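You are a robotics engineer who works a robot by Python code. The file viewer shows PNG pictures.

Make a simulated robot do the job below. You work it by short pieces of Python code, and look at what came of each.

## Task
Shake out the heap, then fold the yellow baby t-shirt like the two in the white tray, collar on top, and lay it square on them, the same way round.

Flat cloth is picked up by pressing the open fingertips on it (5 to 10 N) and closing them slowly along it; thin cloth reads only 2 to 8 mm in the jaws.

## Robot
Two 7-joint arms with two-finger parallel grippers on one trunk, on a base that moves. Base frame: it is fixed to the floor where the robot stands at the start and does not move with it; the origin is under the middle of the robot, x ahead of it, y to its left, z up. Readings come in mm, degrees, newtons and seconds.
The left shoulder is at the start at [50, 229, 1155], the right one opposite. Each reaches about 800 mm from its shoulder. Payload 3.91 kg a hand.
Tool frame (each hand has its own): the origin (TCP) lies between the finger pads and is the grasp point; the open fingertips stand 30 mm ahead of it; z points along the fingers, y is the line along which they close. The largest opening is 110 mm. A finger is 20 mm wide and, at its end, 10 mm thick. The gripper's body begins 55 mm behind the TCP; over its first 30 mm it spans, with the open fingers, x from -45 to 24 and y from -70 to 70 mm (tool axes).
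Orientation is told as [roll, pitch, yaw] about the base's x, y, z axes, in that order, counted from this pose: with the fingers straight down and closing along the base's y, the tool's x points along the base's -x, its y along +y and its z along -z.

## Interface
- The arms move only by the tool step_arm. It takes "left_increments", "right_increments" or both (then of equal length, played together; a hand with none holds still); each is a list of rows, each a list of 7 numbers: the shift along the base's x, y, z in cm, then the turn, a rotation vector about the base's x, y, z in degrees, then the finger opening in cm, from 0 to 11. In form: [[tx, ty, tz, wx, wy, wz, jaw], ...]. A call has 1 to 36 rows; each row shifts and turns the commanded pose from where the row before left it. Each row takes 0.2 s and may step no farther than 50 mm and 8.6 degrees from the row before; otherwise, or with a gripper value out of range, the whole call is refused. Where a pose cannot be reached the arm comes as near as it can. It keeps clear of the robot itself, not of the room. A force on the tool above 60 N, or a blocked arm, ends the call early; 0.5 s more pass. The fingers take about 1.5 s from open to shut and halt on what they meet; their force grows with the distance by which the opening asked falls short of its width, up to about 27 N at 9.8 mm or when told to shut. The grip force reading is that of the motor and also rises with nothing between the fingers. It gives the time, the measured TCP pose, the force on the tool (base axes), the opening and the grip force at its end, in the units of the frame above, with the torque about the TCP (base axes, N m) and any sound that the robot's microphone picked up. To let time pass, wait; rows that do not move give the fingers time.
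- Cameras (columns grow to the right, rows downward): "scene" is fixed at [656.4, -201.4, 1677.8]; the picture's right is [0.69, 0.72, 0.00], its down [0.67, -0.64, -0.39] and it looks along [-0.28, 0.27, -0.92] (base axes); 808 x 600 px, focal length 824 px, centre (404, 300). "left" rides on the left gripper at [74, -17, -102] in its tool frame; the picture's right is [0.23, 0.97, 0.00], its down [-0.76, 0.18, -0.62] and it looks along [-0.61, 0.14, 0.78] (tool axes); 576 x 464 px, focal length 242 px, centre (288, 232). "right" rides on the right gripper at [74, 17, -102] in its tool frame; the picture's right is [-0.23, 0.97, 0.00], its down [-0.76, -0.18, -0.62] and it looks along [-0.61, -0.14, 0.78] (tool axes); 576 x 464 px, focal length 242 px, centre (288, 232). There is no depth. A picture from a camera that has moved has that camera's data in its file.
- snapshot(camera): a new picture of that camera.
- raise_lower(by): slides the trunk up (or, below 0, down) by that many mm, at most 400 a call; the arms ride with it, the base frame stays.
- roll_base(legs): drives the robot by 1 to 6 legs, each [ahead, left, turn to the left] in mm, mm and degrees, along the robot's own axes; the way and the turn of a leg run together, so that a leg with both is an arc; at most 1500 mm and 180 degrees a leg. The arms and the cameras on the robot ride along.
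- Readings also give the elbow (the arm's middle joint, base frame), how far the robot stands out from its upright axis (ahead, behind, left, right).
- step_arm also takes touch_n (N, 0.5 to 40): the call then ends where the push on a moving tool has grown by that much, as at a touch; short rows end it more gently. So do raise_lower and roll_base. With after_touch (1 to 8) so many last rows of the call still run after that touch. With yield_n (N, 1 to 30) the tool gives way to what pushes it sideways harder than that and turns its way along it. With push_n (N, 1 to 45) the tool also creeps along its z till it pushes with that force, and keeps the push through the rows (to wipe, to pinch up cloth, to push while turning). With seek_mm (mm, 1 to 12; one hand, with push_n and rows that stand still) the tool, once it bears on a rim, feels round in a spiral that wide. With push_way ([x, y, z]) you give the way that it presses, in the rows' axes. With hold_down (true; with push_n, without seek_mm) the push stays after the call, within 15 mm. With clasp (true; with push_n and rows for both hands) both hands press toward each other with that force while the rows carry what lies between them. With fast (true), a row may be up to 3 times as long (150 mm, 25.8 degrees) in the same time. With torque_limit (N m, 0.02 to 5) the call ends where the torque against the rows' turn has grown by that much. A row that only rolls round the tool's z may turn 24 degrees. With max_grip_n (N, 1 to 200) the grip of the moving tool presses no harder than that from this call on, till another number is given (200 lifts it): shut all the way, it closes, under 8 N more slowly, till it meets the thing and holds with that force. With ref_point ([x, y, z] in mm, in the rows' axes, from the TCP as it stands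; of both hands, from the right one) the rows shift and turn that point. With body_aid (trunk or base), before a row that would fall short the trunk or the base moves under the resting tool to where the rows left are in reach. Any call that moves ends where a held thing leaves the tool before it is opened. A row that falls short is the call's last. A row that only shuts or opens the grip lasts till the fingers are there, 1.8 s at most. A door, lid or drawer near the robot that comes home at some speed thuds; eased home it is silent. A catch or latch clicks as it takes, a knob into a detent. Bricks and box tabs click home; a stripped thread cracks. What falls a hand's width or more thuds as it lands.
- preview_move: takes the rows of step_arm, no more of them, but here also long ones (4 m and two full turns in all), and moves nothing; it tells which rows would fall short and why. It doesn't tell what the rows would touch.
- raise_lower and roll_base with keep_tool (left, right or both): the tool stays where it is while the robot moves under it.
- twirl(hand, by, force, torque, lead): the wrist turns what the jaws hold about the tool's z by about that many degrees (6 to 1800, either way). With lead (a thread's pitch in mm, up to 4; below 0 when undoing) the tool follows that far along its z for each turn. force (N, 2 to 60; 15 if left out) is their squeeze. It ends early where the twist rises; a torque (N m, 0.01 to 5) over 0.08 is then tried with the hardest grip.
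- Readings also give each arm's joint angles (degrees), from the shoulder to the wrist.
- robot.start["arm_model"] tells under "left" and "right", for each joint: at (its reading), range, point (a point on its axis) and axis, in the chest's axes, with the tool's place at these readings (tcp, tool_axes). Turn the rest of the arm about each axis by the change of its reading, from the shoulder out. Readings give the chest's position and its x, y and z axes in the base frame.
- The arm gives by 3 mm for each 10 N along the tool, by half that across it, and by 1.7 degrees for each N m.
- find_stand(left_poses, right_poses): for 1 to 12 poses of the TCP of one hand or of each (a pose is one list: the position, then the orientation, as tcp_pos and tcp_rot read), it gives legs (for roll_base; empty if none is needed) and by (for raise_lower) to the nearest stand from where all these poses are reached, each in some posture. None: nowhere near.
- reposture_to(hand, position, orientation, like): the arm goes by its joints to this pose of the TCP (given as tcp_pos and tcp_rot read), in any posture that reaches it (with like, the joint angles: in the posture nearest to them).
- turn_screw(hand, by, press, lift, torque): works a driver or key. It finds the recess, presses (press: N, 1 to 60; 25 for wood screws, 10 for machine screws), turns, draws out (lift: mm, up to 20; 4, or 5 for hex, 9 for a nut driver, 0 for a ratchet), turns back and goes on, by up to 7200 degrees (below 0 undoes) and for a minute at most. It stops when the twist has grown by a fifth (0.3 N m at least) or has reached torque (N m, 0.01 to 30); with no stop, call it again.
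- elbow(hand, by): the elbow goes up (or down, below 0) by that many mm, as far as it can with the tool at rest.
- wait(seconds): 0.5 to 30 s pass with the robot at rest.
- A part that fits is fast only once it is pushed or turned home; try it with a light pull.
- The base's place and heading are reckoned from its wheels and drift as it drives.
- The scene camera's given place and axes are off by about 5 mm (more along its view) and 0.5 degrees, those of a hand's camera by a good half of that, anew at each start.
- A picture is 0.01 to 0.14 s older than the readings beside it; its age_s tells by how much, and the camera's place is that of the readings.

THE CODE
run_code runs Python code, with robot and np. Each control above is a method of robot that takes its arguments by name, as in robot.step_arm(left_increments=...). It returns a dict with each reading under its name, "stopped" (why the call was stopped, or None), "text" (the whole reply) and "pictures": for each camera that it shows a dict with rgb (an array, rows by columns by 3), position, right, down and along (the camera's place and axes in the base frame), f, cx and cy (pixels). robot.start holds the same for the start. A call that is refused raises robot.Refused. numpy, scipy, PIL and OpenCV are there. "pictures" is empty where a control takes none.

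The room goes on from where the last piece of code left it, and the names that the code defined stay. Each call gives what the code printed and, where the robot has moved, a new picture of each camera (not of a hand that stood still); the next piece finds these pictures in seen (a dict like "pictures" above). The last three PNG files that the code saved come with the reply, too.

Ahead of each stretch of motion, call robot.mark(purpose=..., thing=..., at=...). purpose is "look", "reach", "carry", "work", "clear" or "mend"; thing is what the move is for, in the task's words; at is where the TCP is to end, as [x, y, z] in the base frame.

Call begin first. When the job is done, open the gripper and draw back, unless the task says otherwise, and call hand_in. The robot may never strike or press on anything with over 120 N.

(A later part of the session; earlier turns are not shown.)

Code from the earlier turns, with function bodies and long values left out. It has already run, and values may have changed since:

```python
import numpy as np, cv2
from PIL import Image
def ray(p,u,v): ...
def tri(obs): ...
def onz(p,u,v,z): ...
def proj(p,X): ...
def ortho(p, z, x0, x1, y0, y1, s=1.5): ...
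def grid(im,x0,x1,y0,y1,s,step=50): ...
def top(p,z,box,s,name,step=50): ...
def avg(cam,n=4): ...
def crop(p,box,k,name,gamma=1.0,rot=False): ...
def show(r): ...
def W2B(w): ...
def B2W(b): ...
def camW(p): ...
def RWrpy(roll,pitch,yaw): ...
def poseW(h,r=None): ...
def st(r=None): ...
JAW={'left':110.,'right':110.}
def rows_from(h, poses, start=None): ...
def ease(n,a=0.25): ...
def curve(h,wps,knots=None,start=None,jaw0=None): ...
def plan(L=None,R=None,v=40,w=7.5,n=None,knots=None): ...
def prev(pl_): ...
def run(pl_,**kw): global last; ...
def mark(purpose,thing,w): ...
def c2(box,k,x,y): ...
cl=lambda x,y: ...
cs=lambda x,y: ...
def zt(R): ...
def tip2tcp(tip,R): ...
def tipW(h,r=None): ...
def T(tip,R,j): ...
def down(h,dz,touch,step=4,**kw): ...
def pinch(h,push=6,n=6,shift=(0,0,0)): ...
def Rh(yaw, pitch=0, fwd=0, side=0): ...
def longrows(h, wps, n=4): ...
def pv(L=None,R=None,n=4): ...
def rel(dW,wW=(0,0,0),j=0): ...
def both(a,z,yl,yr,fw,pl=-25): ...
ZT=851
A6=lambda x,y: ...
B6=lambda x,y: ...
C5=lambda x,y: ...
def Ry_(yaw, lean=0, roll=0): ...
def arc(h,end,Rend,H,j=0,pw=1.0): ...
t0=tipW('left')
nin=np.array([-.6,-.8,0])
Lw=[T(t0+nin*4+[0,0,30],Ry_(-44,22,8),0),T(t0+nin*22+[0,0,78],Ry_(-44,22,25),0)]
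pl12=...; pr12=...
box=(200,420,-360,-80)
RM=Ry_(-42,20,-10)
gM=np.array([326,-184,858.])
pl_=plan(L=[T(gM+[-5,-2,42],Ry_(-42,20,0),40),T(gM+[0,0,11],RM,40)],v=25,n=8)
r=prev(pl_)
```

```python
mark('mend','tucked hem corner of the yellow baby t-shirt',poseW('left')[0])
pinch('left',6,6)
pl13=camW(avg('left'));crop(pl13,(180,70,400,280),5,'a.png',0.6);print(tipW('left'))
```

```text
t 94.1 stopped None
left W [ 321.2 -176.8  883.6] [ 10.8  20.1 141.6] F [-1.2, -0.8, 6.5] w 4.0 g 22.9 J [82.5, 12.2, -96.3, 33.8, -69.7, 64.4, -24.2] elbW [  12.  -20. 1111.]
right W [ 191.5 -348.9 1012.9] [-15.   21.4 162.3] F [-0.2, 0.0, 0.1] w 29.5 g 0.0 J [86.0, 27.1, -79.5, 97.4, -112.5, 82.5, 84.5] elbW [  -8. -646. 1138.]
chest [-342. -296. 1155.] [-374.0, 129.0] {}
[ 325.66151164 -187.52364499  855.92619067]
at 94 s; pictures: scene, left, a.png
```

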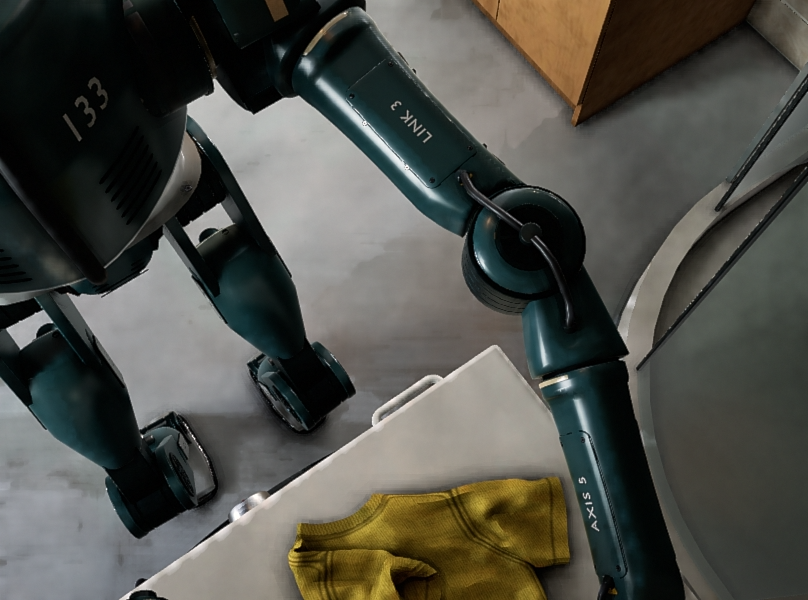

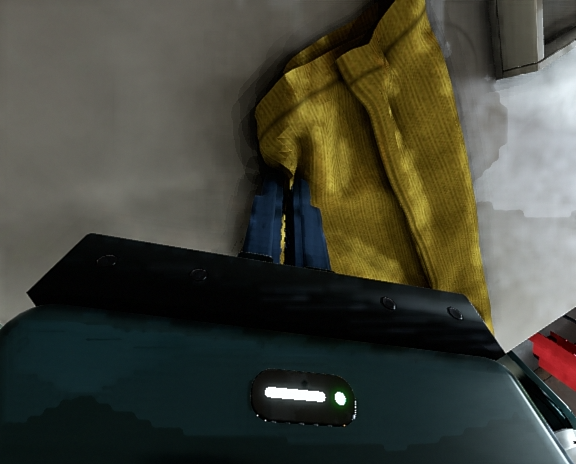

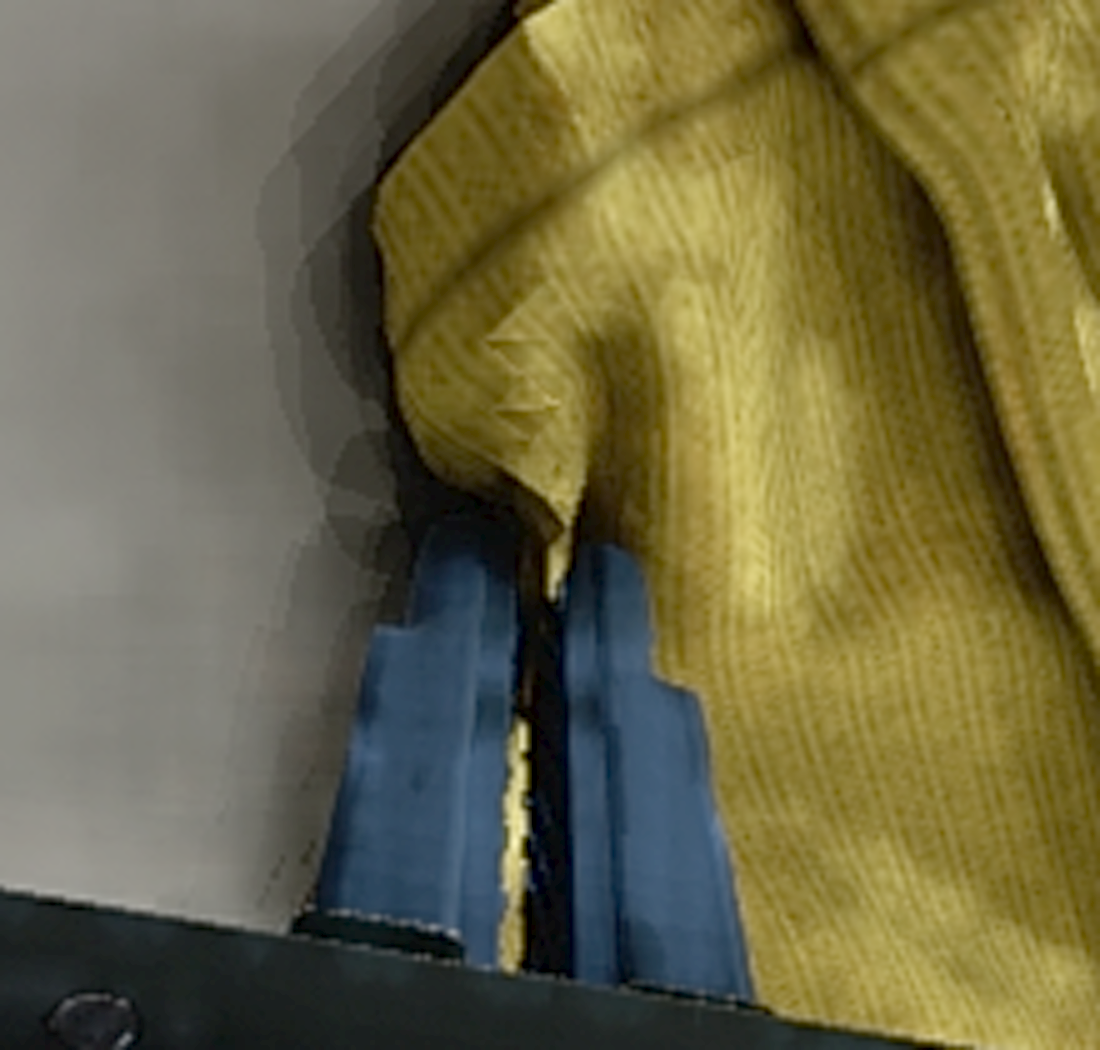

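```python
t0=tipW('left');nin=np.array([-.55,-.83,0])
Lw=[T(t0+nin*7+[0,0,30],Ry_(-42,20,3),0),T(t0+nin*28+[0,0,76],Ry_(-42,20,22),0)]
pl_=plan(L=Lw,v=22)
r=prev(pl_)
if 'every row' in r['text']:
    mark('mend','tucked hem corner of the yellow baby t-shirt',Lw[-1][0])
    run(pl_)
    pl14=camW(avg('left'));pr14=camW(avg('right'));crop(pl14,(150,0,576,330),3,'a.png',0.6);crop(pr14,(100,0,340,280),4,'b.png',0.7)
    print(t0,tipW('left'))
```

```text
6 rows: every row is in reach
t 95.8 stopped None
left W [ 295.8 -209.2  955.8] [-23.2  18.3 130.5] F [0.3, -0.6, -0.7] w 4.2 g 23.2 J [100.8, 14.9, -114.8, 71.1, -100.4, 58.8, 17.2] elbW [   7.   -5. 1205.]
right W [ 191.8 -349.7 1013.2] [-15.   21.3 162.3] F [0.5, 0.2, 0.5] w 29.5 g 0.1 J [86.0, 27.1, -79.5, 97.4, -112.5, 82.5, 84.5] elbW [  -8. -646. 1138.]
chest [-343. -296. 1154.] [-374.0, 129.0] {}
[ 325.66151164 -187.52364499  855.92619067] [ 310.37825675 -208.11556747  929.62048475]
at 96 s; pictures: scene, left, a.png, b.png
```

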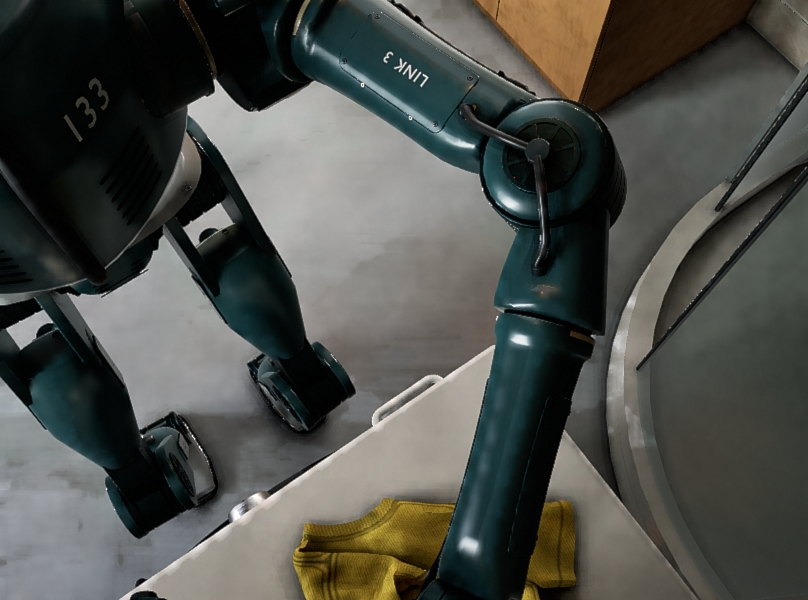

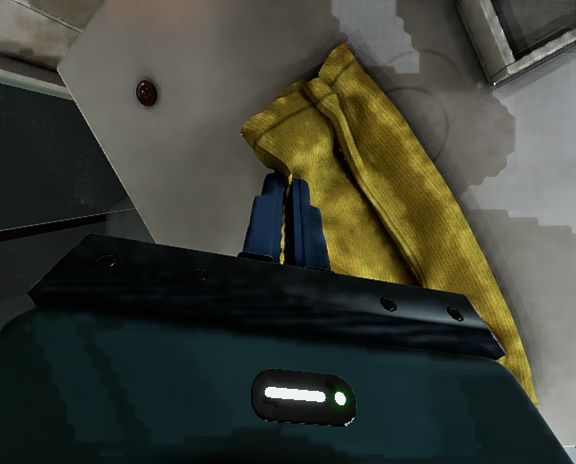

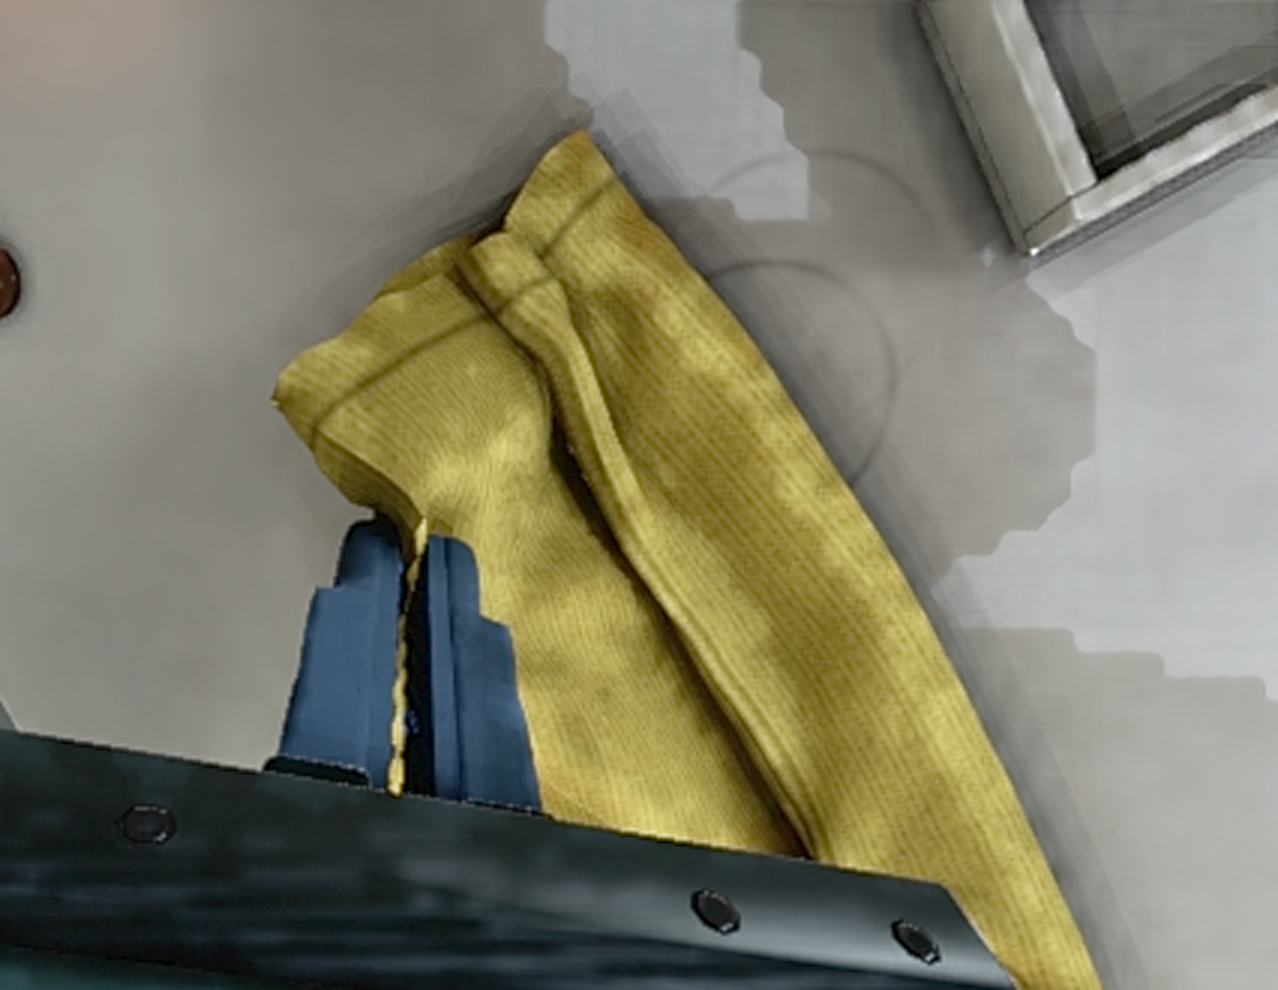

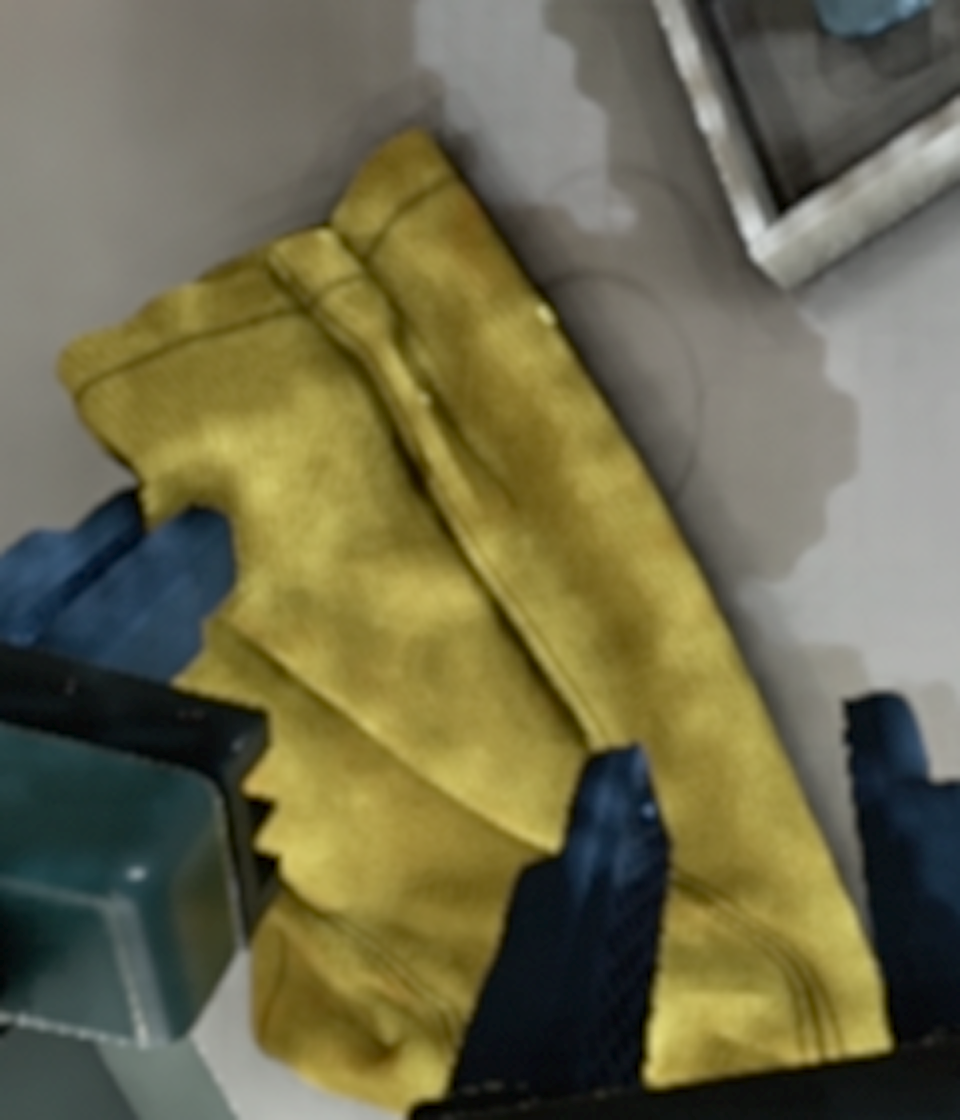

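```python
Lw=[T([320,-195,903],Ry_(-42,20,26),0),T([310,-212,890],Ry_(-42,20,30),0),T([296,-232,879],Ry_(-42,20,30),0)]
pl_=plan(L=Lw,v=14)
r=prev(pl_)
if 'every row' in r['text']:
    mark('mend','tucked hem corner of the yellow baby t-shirt',Lw[-1][0])
    run(pl_)
    pl15=camW(avg('left'));pr15=camW(avg('right'));crop(pl15,(150,0,576,330),3,'a.png',0.6);crop(pr15,(100,0,340,280),4,'b.png',0.7)
    print(tipW('left'))
```

```text
9 rows: every row is in reach
t 98.3 stopped None
left W [ 280.6 -238.9  903. ] [-32.   16.8 127.3] F [1.0, 1.2, -0.3] w 4.2 g 22.4 J [97.7, 8.0, -121.9, 73.4, -113.1, 57.8, 31.8] elbW [  14.  -42. 1186.]
right W [ 191.9 -349.7 1013.4] [-15.   21.3 162.3] F [0.3, -0.3, -0.6] w 29.5 g 0.0 J [85.9, 27.1, -79.5, 97.4, -112.6, 82.5, 84.5] elbW [  -8. -646. 1138.]
chest [-343. -296. 1155.] [-374.0, 129.0] {}
[ 297.73583908 -235.15665752  878.64441068]
at 99 s; pictures: scene, left, a.png, b.png
```

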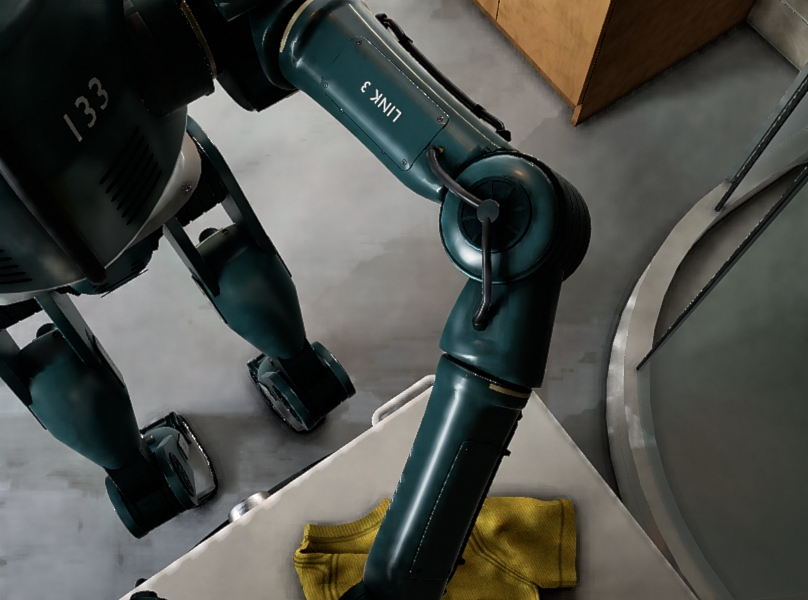

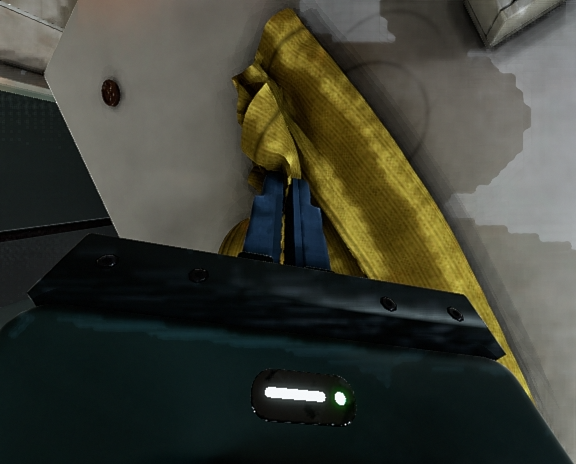

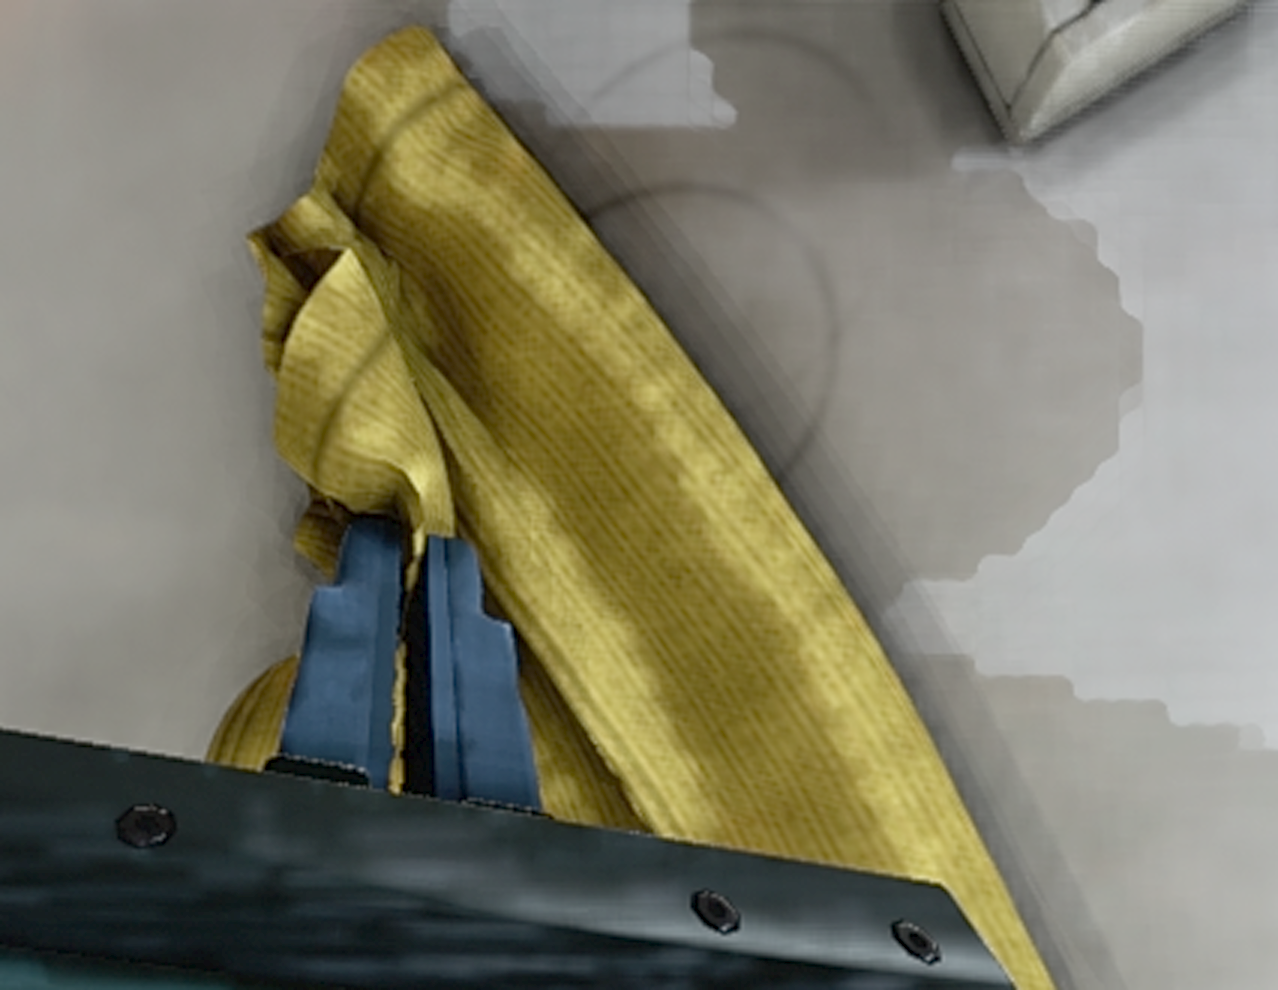

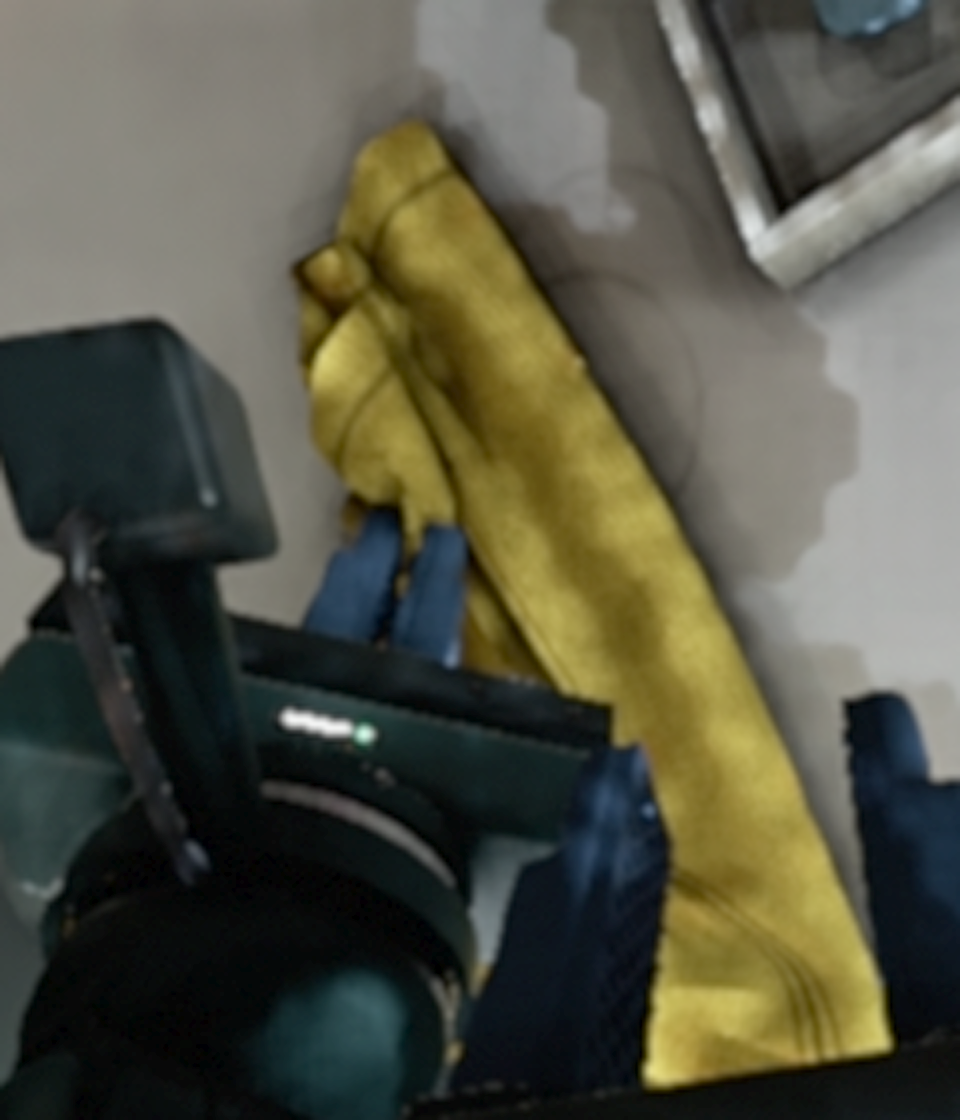

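```python
crop(pl15,(205,60,325,270),6,'a.png',0.55);crop(pr15,(160,50,240,170),9,'b.png',0.6)
print(tri([(pl15,*c2((150,0),3,296,540)),(pr15,*c2((100,0),4,342,520))]))
print(tri([(pl15,*c2((150,0),3,250,238)),(pr15,*c2((100,0),4,293,268))]))
print(tri([(pl15,*c2((150,0),3,425,28)),(pr15,*c2((100,0),4,420,120))]))
```

```text
(array([ 331.84329668, -186.18733761,  834.66316149]), [2.6, 2.6])
(array([ 369.68676678, -240.39187922,  884.72979994]), [3.1, 3.1])
(array([ 387.27367093, -283.71644589,  867.72693159]), [3.1, 3.1])
at 99 s; pictures: a.png, b.png
```

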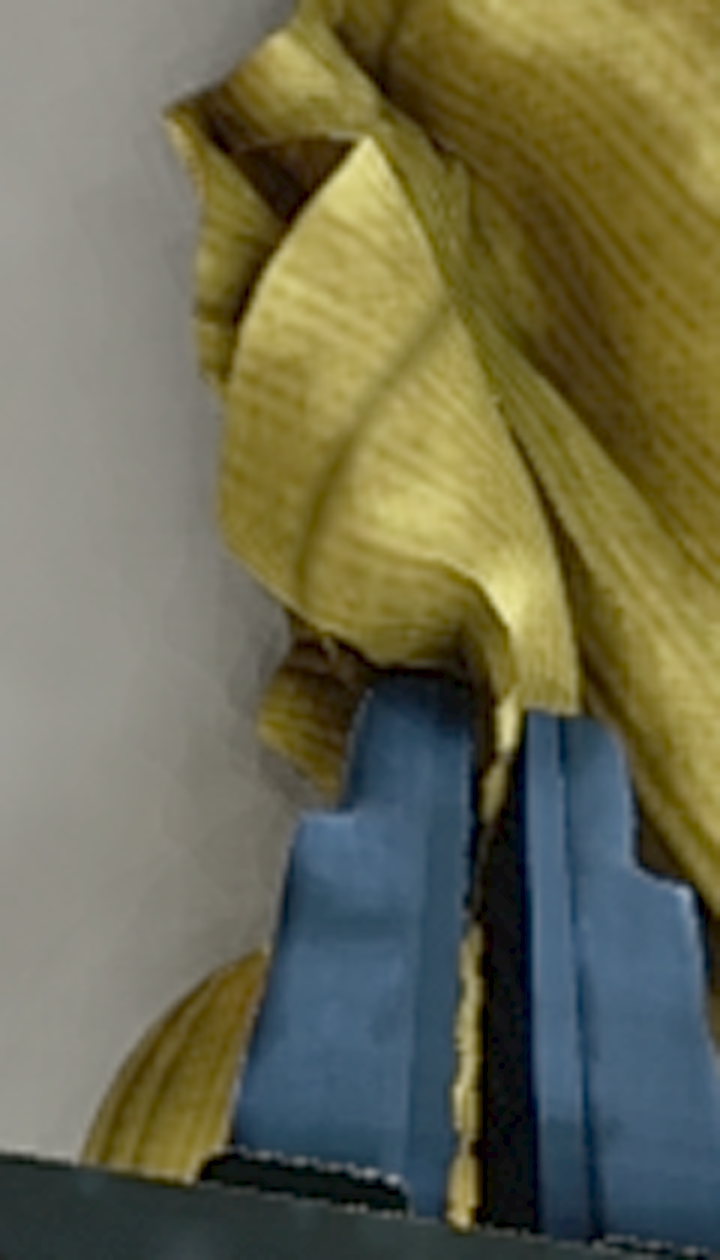

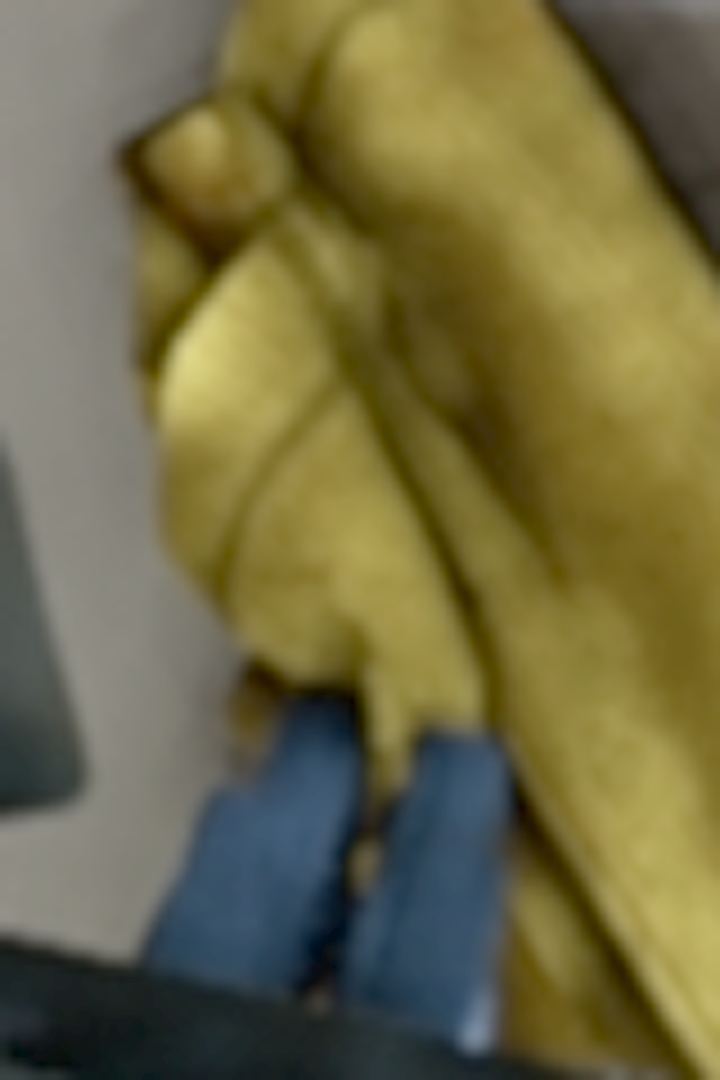

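```python
tl=tipW('left');RLc=poseW('left')[1];JAW['left']=18
RC=Ry_(-40,20,-8)
Lw=[T(tl-zt(RLc)*30,RLc,18),T([305,-200,935],RC,28)]
pl_=plan(L=Lw,v=22);pl_['left_increments'].insert(0,[0,0,0,0,0,0,1.8])
r=prev(pl_)
if 'every row' in r['text']:
    mark('reach','left hem corner of the yellow baby t-shirt',tip2tcp([318,-207,857],RC))
    run(pl_)
    pl16=camW(avg('left'));pr16=camW(avg('right'));crop(pl16,(200,20,460,280),4,'a.png',0.6)
    box=(180,420,-360,-80)
    top(pl16,ZT+6,box,3.5,'b.png',20);top(pr16,ZT+6,box,3.5,'c.png',20)
    print(tipW('left'))
```

```text
9 rows: left hand would fall short: row 2 (row 2: the arm would meet the other arm; short by 19.0 mm and 0.0 degrees; another posture of the arm reaches the last pose; with body_aid the robot looks for a place from which the rows are in reach)
at 99 s; pictures: scene
```

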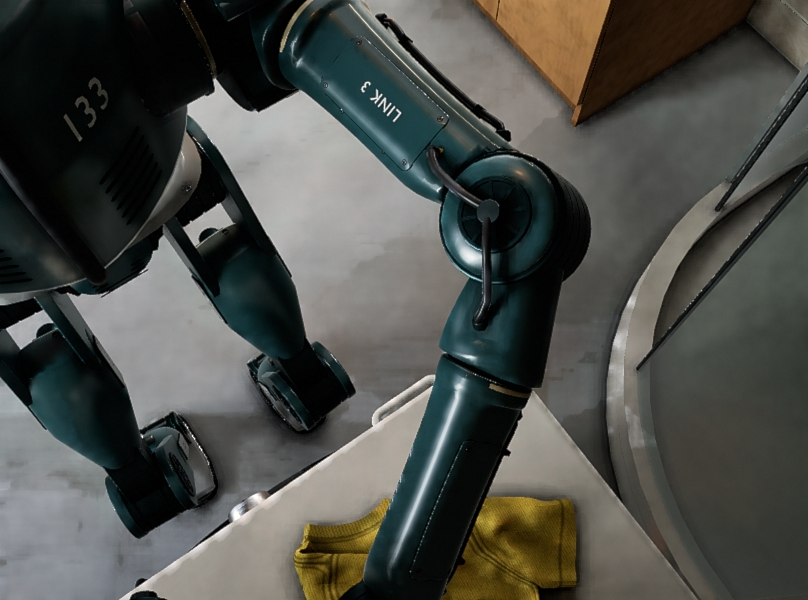

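```python
Lw=[T(tl+[-8,-2,30],Ry_(-42,20,18),18),T([305,-200,935],RC,28)]
Rw=[T([165,-365,985],Ry_(0,22,10),30),T([110,-330,985],Ry_(30,24,5),30)]
pl_=plan(L=Lw,R=Rw,v=26,knots=[0,.45,1],w=8.4)
pl_['left_increments'].insert(0,[0,0,0,0,0,0,1.8]);pl_['right_increments'].insert(0,[0,0,0,0,0,0,3.0])
r=prev(pl_)
if 'every row' in r['text']:
    mark('reach','left hem corner of the yellow baby t-shirt',tip2tcp([318,-207,857],RC))
    run(pl_)
    pl16=camW(avg('left'));pr16=camW(avg('right'));crop(pl16,(200,20,460,280),4,'a.png',0.6)
    box=(180,420,-360,-80)
    top(pl16,ZT+6,box,3.5,'b.png',20);top(pr16,ZT+6,(-50,420,-480,30),2,'c.png',50)
    print(tipW('left'))
```

```text
9 rows: every row is in reach
t 101.1 stopped None
left W [ 298.9 -189.3  962.4] [  8.7  19.9 143.6] F [-0.1, 0.1, 0.0] w 28.1 g 0.1 J [92.6, 20.2, -99.3, 54.8, -72.5, 65.4, -6.9] elbW [   4.   22. 1164.]
right W [ 101.7 -340.2 1011.5] [  -5.7   24.  -152.1] F [-0.2, -0.7, -1.4] w 29.5 g 0.1 J [85.6, 33.9, -79.5, 115.2, -105.6, 79.8, 52.4] elbW [ -22. -680. 1138.]
chest [-343. -296. 1155.] [-374.0, 129.0] {}
[ 304.32043889 -198.91614499  934.51592804]
at 101 s; pictures: scene, right, left, a.png, b.png, c.png
```

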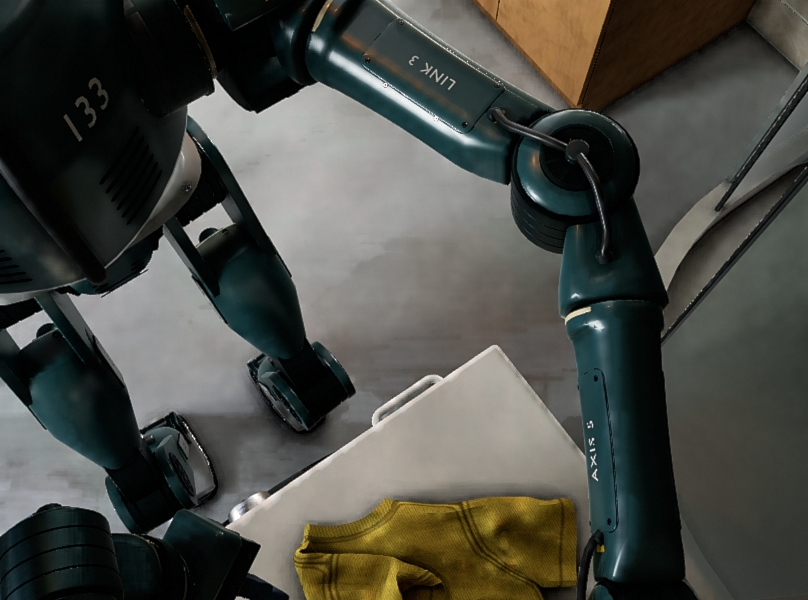

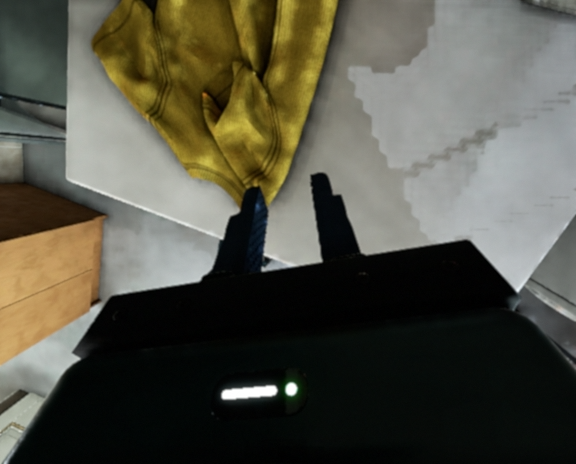

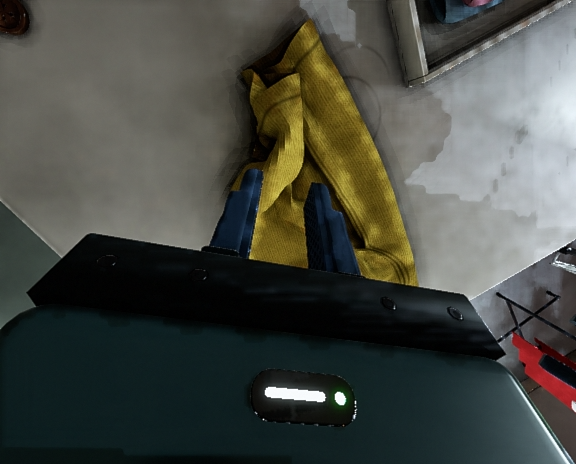

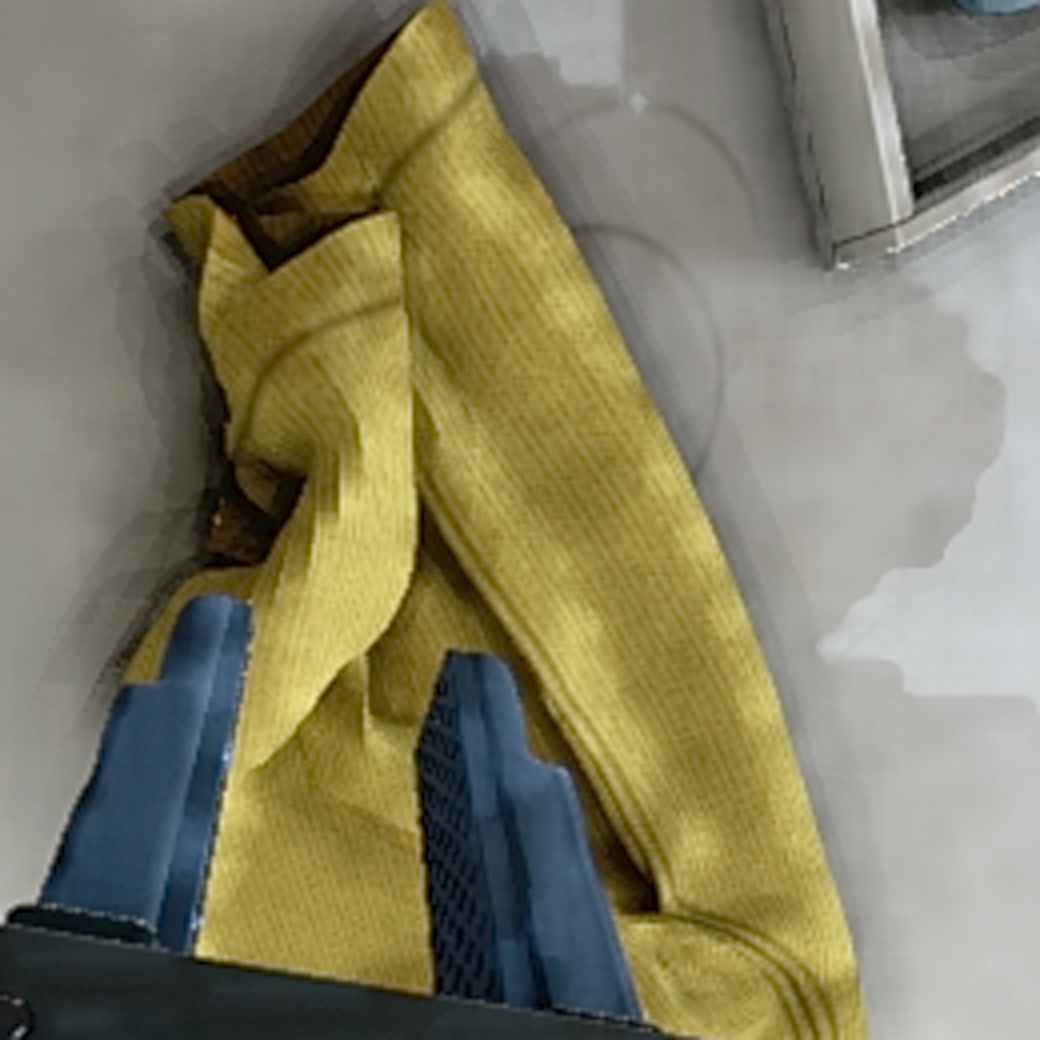

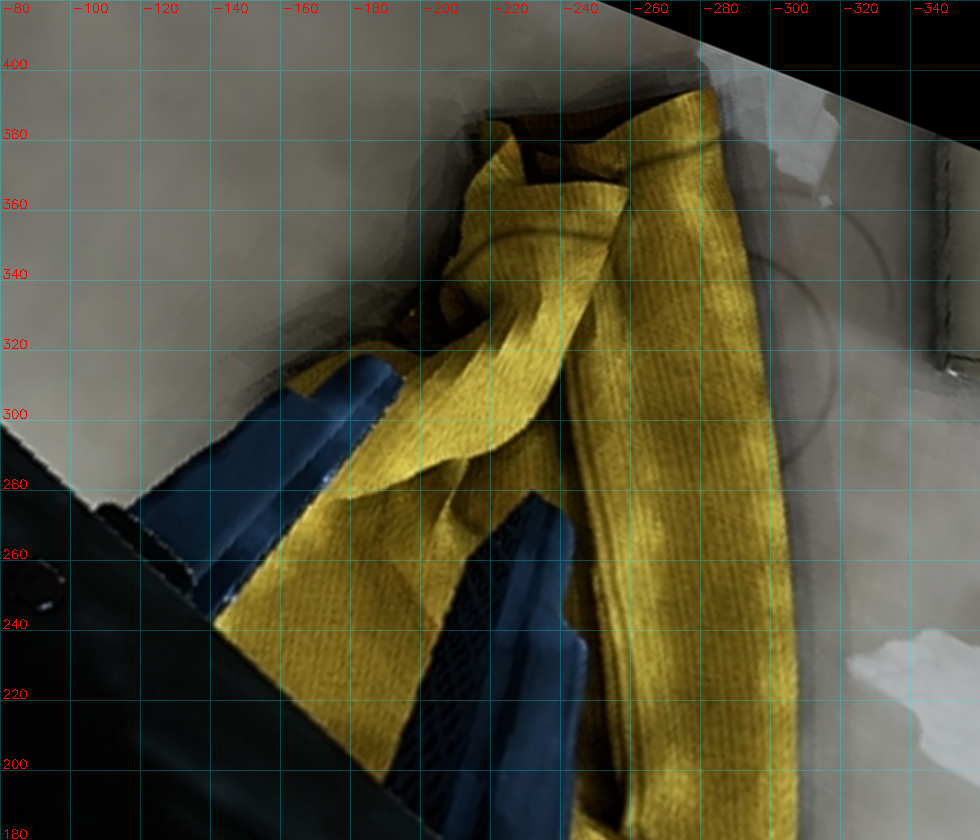

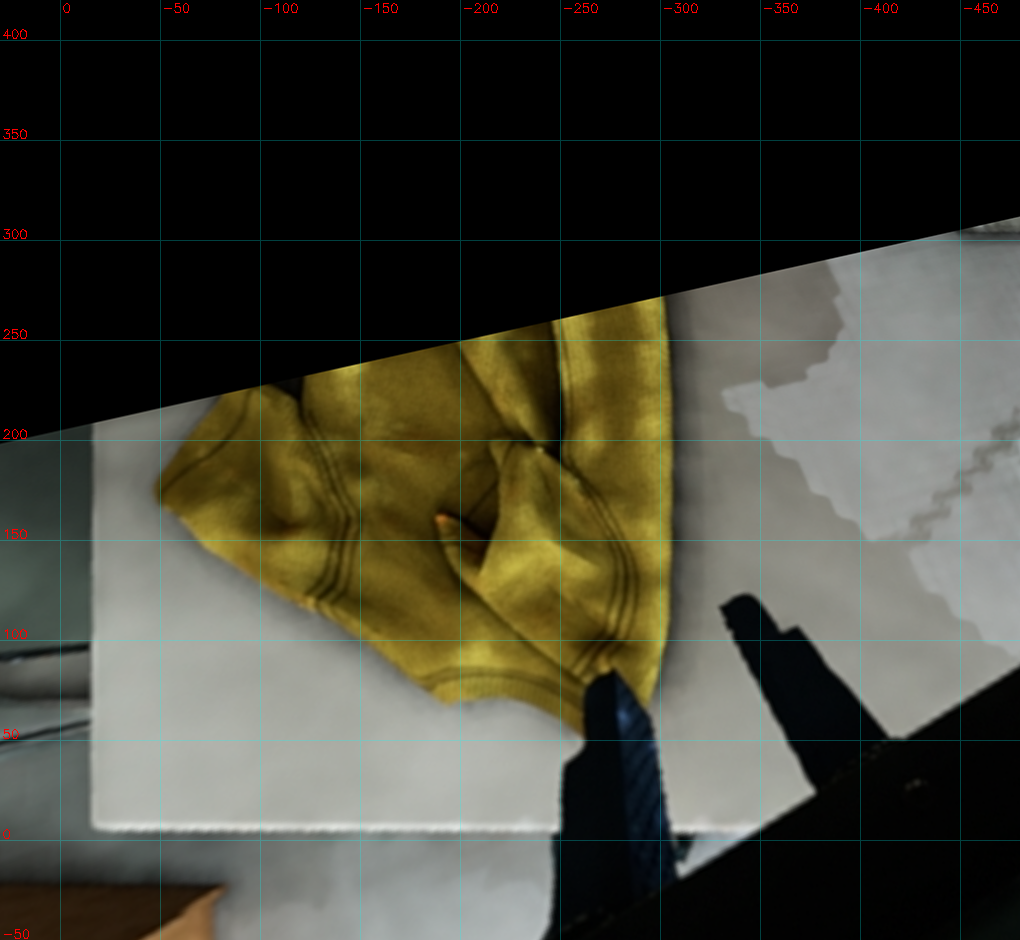

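```python
pl16=camW(avg('left',10));crop(pl16,(225,60,315,200),9,'a.png',0.45)
```

```text
at 101 s; pictures: a.png
```

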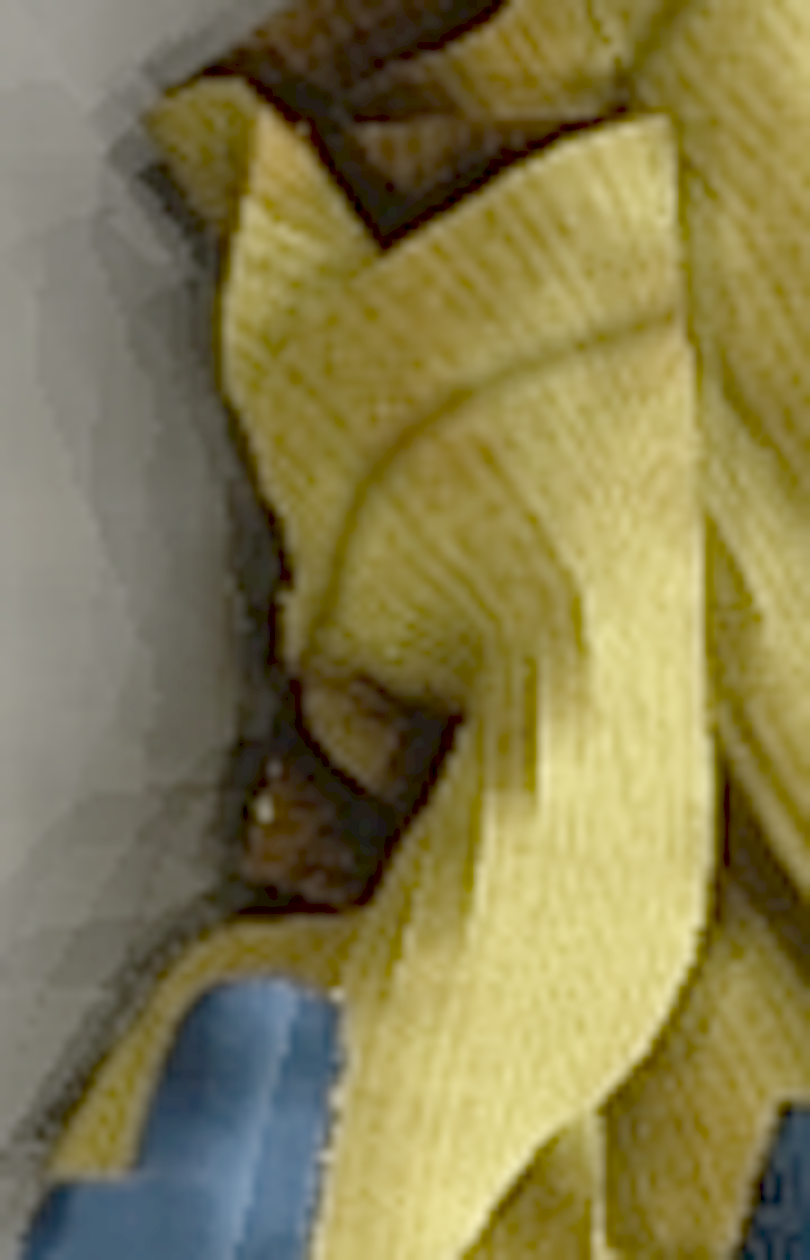

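```python
q15=c2((205,60),6,258,725);q16=c2((225,60),9,240,860)
print(onz(pl15,*q15,853),onz(pl16,*q16,853),tri([(pl15,*q15),(pl16,*q16)]))
print('other edge',onz(pl15,*c2((205,60),6,300,650),853),onz(pl15,*c2((205,60),6,330,795),853),onz(pl16,*c2((225,60),9,275,765),853))
for nm,q in [('arch foot',(305,690)),('niche back',(460,715)),('bulge',(240,915)),('bulge2',(365,905))]:
    print(nm,[onz(pl16,*c2((225,60),9,*q),z).round().tolist() for z in(855,865,875)])
print(pl16['position'],pl15['position'])
top(pl15,853,(280,380,-260,-160),8,'a.png',10);top(pl16,853,(280,380,-260,-160),8,'b.png',10)
for f in('a.png','b.png'):
    im=np.array(Image.open(f));Image.fromarray((255*(im/255.)**0.55).astype(np.uint8)).save(f)
```

```text
[ 327.90698982 -197.71059311  853.        ] [ 327.44608167 -193.3720099   853.        ] (array([ 328.21960712, -194.27058015,  848.5722503 ]), [1.3, 1.3])
other edge [ 332.87634927 -208.23152589  853.        ] [ 314.97029275 -202.93450424  853.        ] [ 333.62440816 -200.84229902  853.        ]
arch foot [[338.0, -207.0, 855.0], [339.0, -206.0, 865.0], [339.0, -205.0, 875.0]]
niche back [[330.0, -219.0, 855.0], [330.0, -218.0, 865.0], [331.0, -216.0, 875.0]]
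bulge [[323.0, -191.0, 855.0], [324.0, -190.0, 865.0], [325.0, -190.0, 875.0]]
bulge2 [[318.0, -202.0, 855.0], [319.0, -201.0, 865.0], [321.0, -201.0, 875.0]]
[ 346.59502357 -183.64152481 1081.8       ] [ 275.28570106 -296.58731057 1015.9       ]
at 101 s; pictures: a.png, b.png
```

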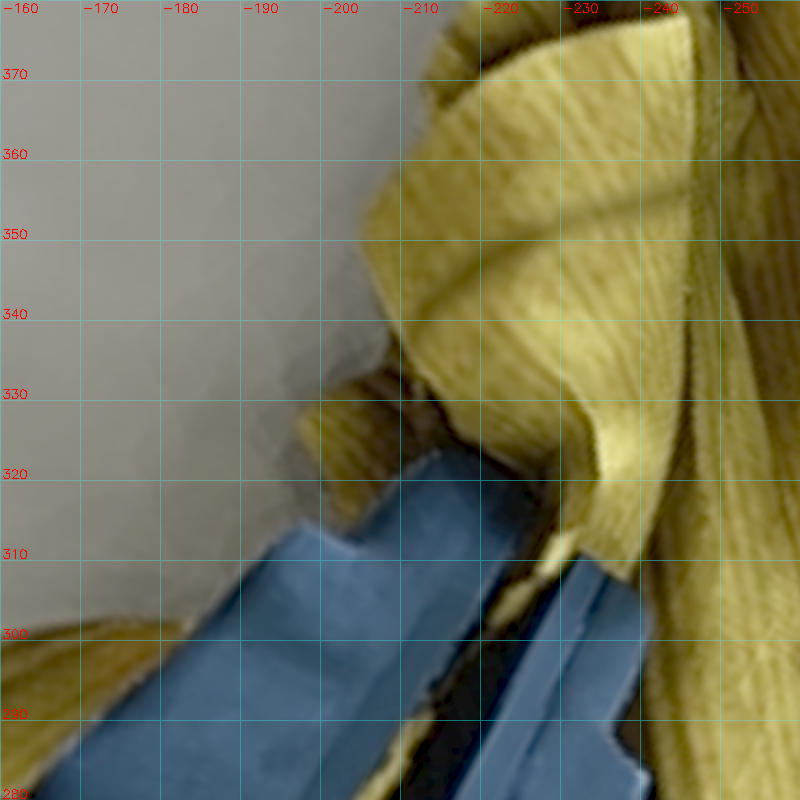

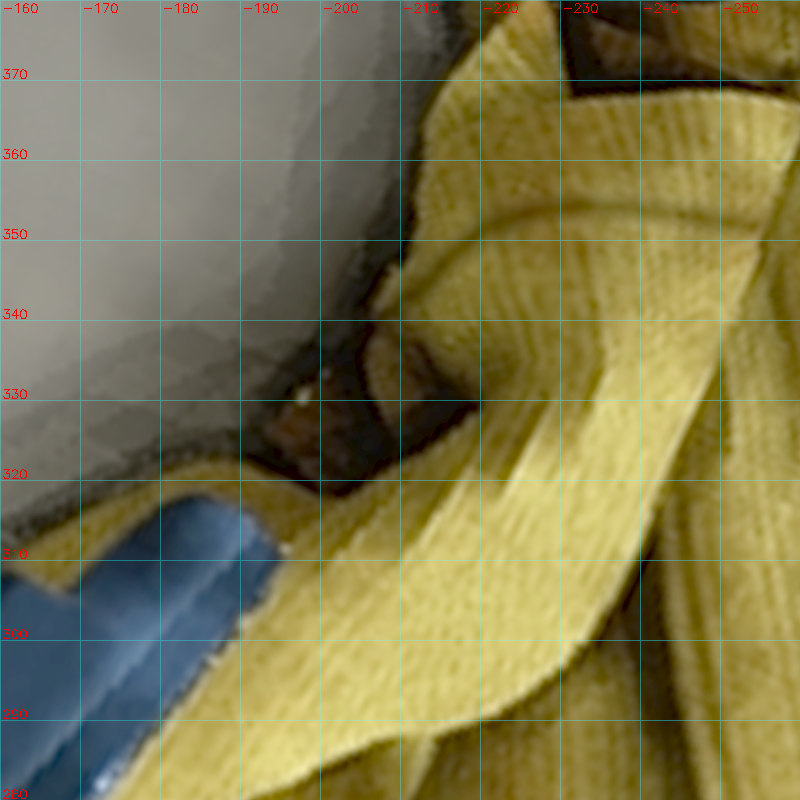

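```python
RC=Ry_(-22,14,-4);gC=np.array([329,-204,861.]);nn=np.array([.37,.93,0])
pl_=plan(L=[T(gC+nn*27+[-4,0,30],RC,28),T(gC+nn*25+[0,0,2],RC,28),T(gC,RC,28)],knots=[0,.42,.68,1],n=11)
r=prev(pl_)
if 'every row' in r['text']:
    mark('reach','left hem corner of the yellow baby t-shirt',tip2tcp(gC,RC))
    run(pl_)
    print(tipW('left'))
    pl17=camW(avg('left'));crop(pl17,(200,90,380,270),6,'a.png',0.5)
```

```text
11 rows: every row is in reach
t 103.7 stopped None
left W [ 322.  -199.5  890. ] [  4.1  14.1 158.8] F [0.7, -1.0, 0.1] w 28.1 g 0.1 J [86.7, 7.3, -104.8, 36.8, -77.1, 63.9, 6.1] elbW [  19.  -46. 1131.]
right W [ 102.  -340.1 1011.5] [  -5.6   24.  -152.4] F [0.3, -0.2, -0.8] w 29.5 g 0.1 J [85.6, 33.8, -79.5, 115.2, -105.6, 79.8, 52.4] elbW [ -22. -680. 1138.]
chest [-343. -296. 1155.] [-374.0, 129.0] {}
[ 327.99164987 -204.12460539  860.97830293]
at 104 s; pictures: scene, left, a.png
```

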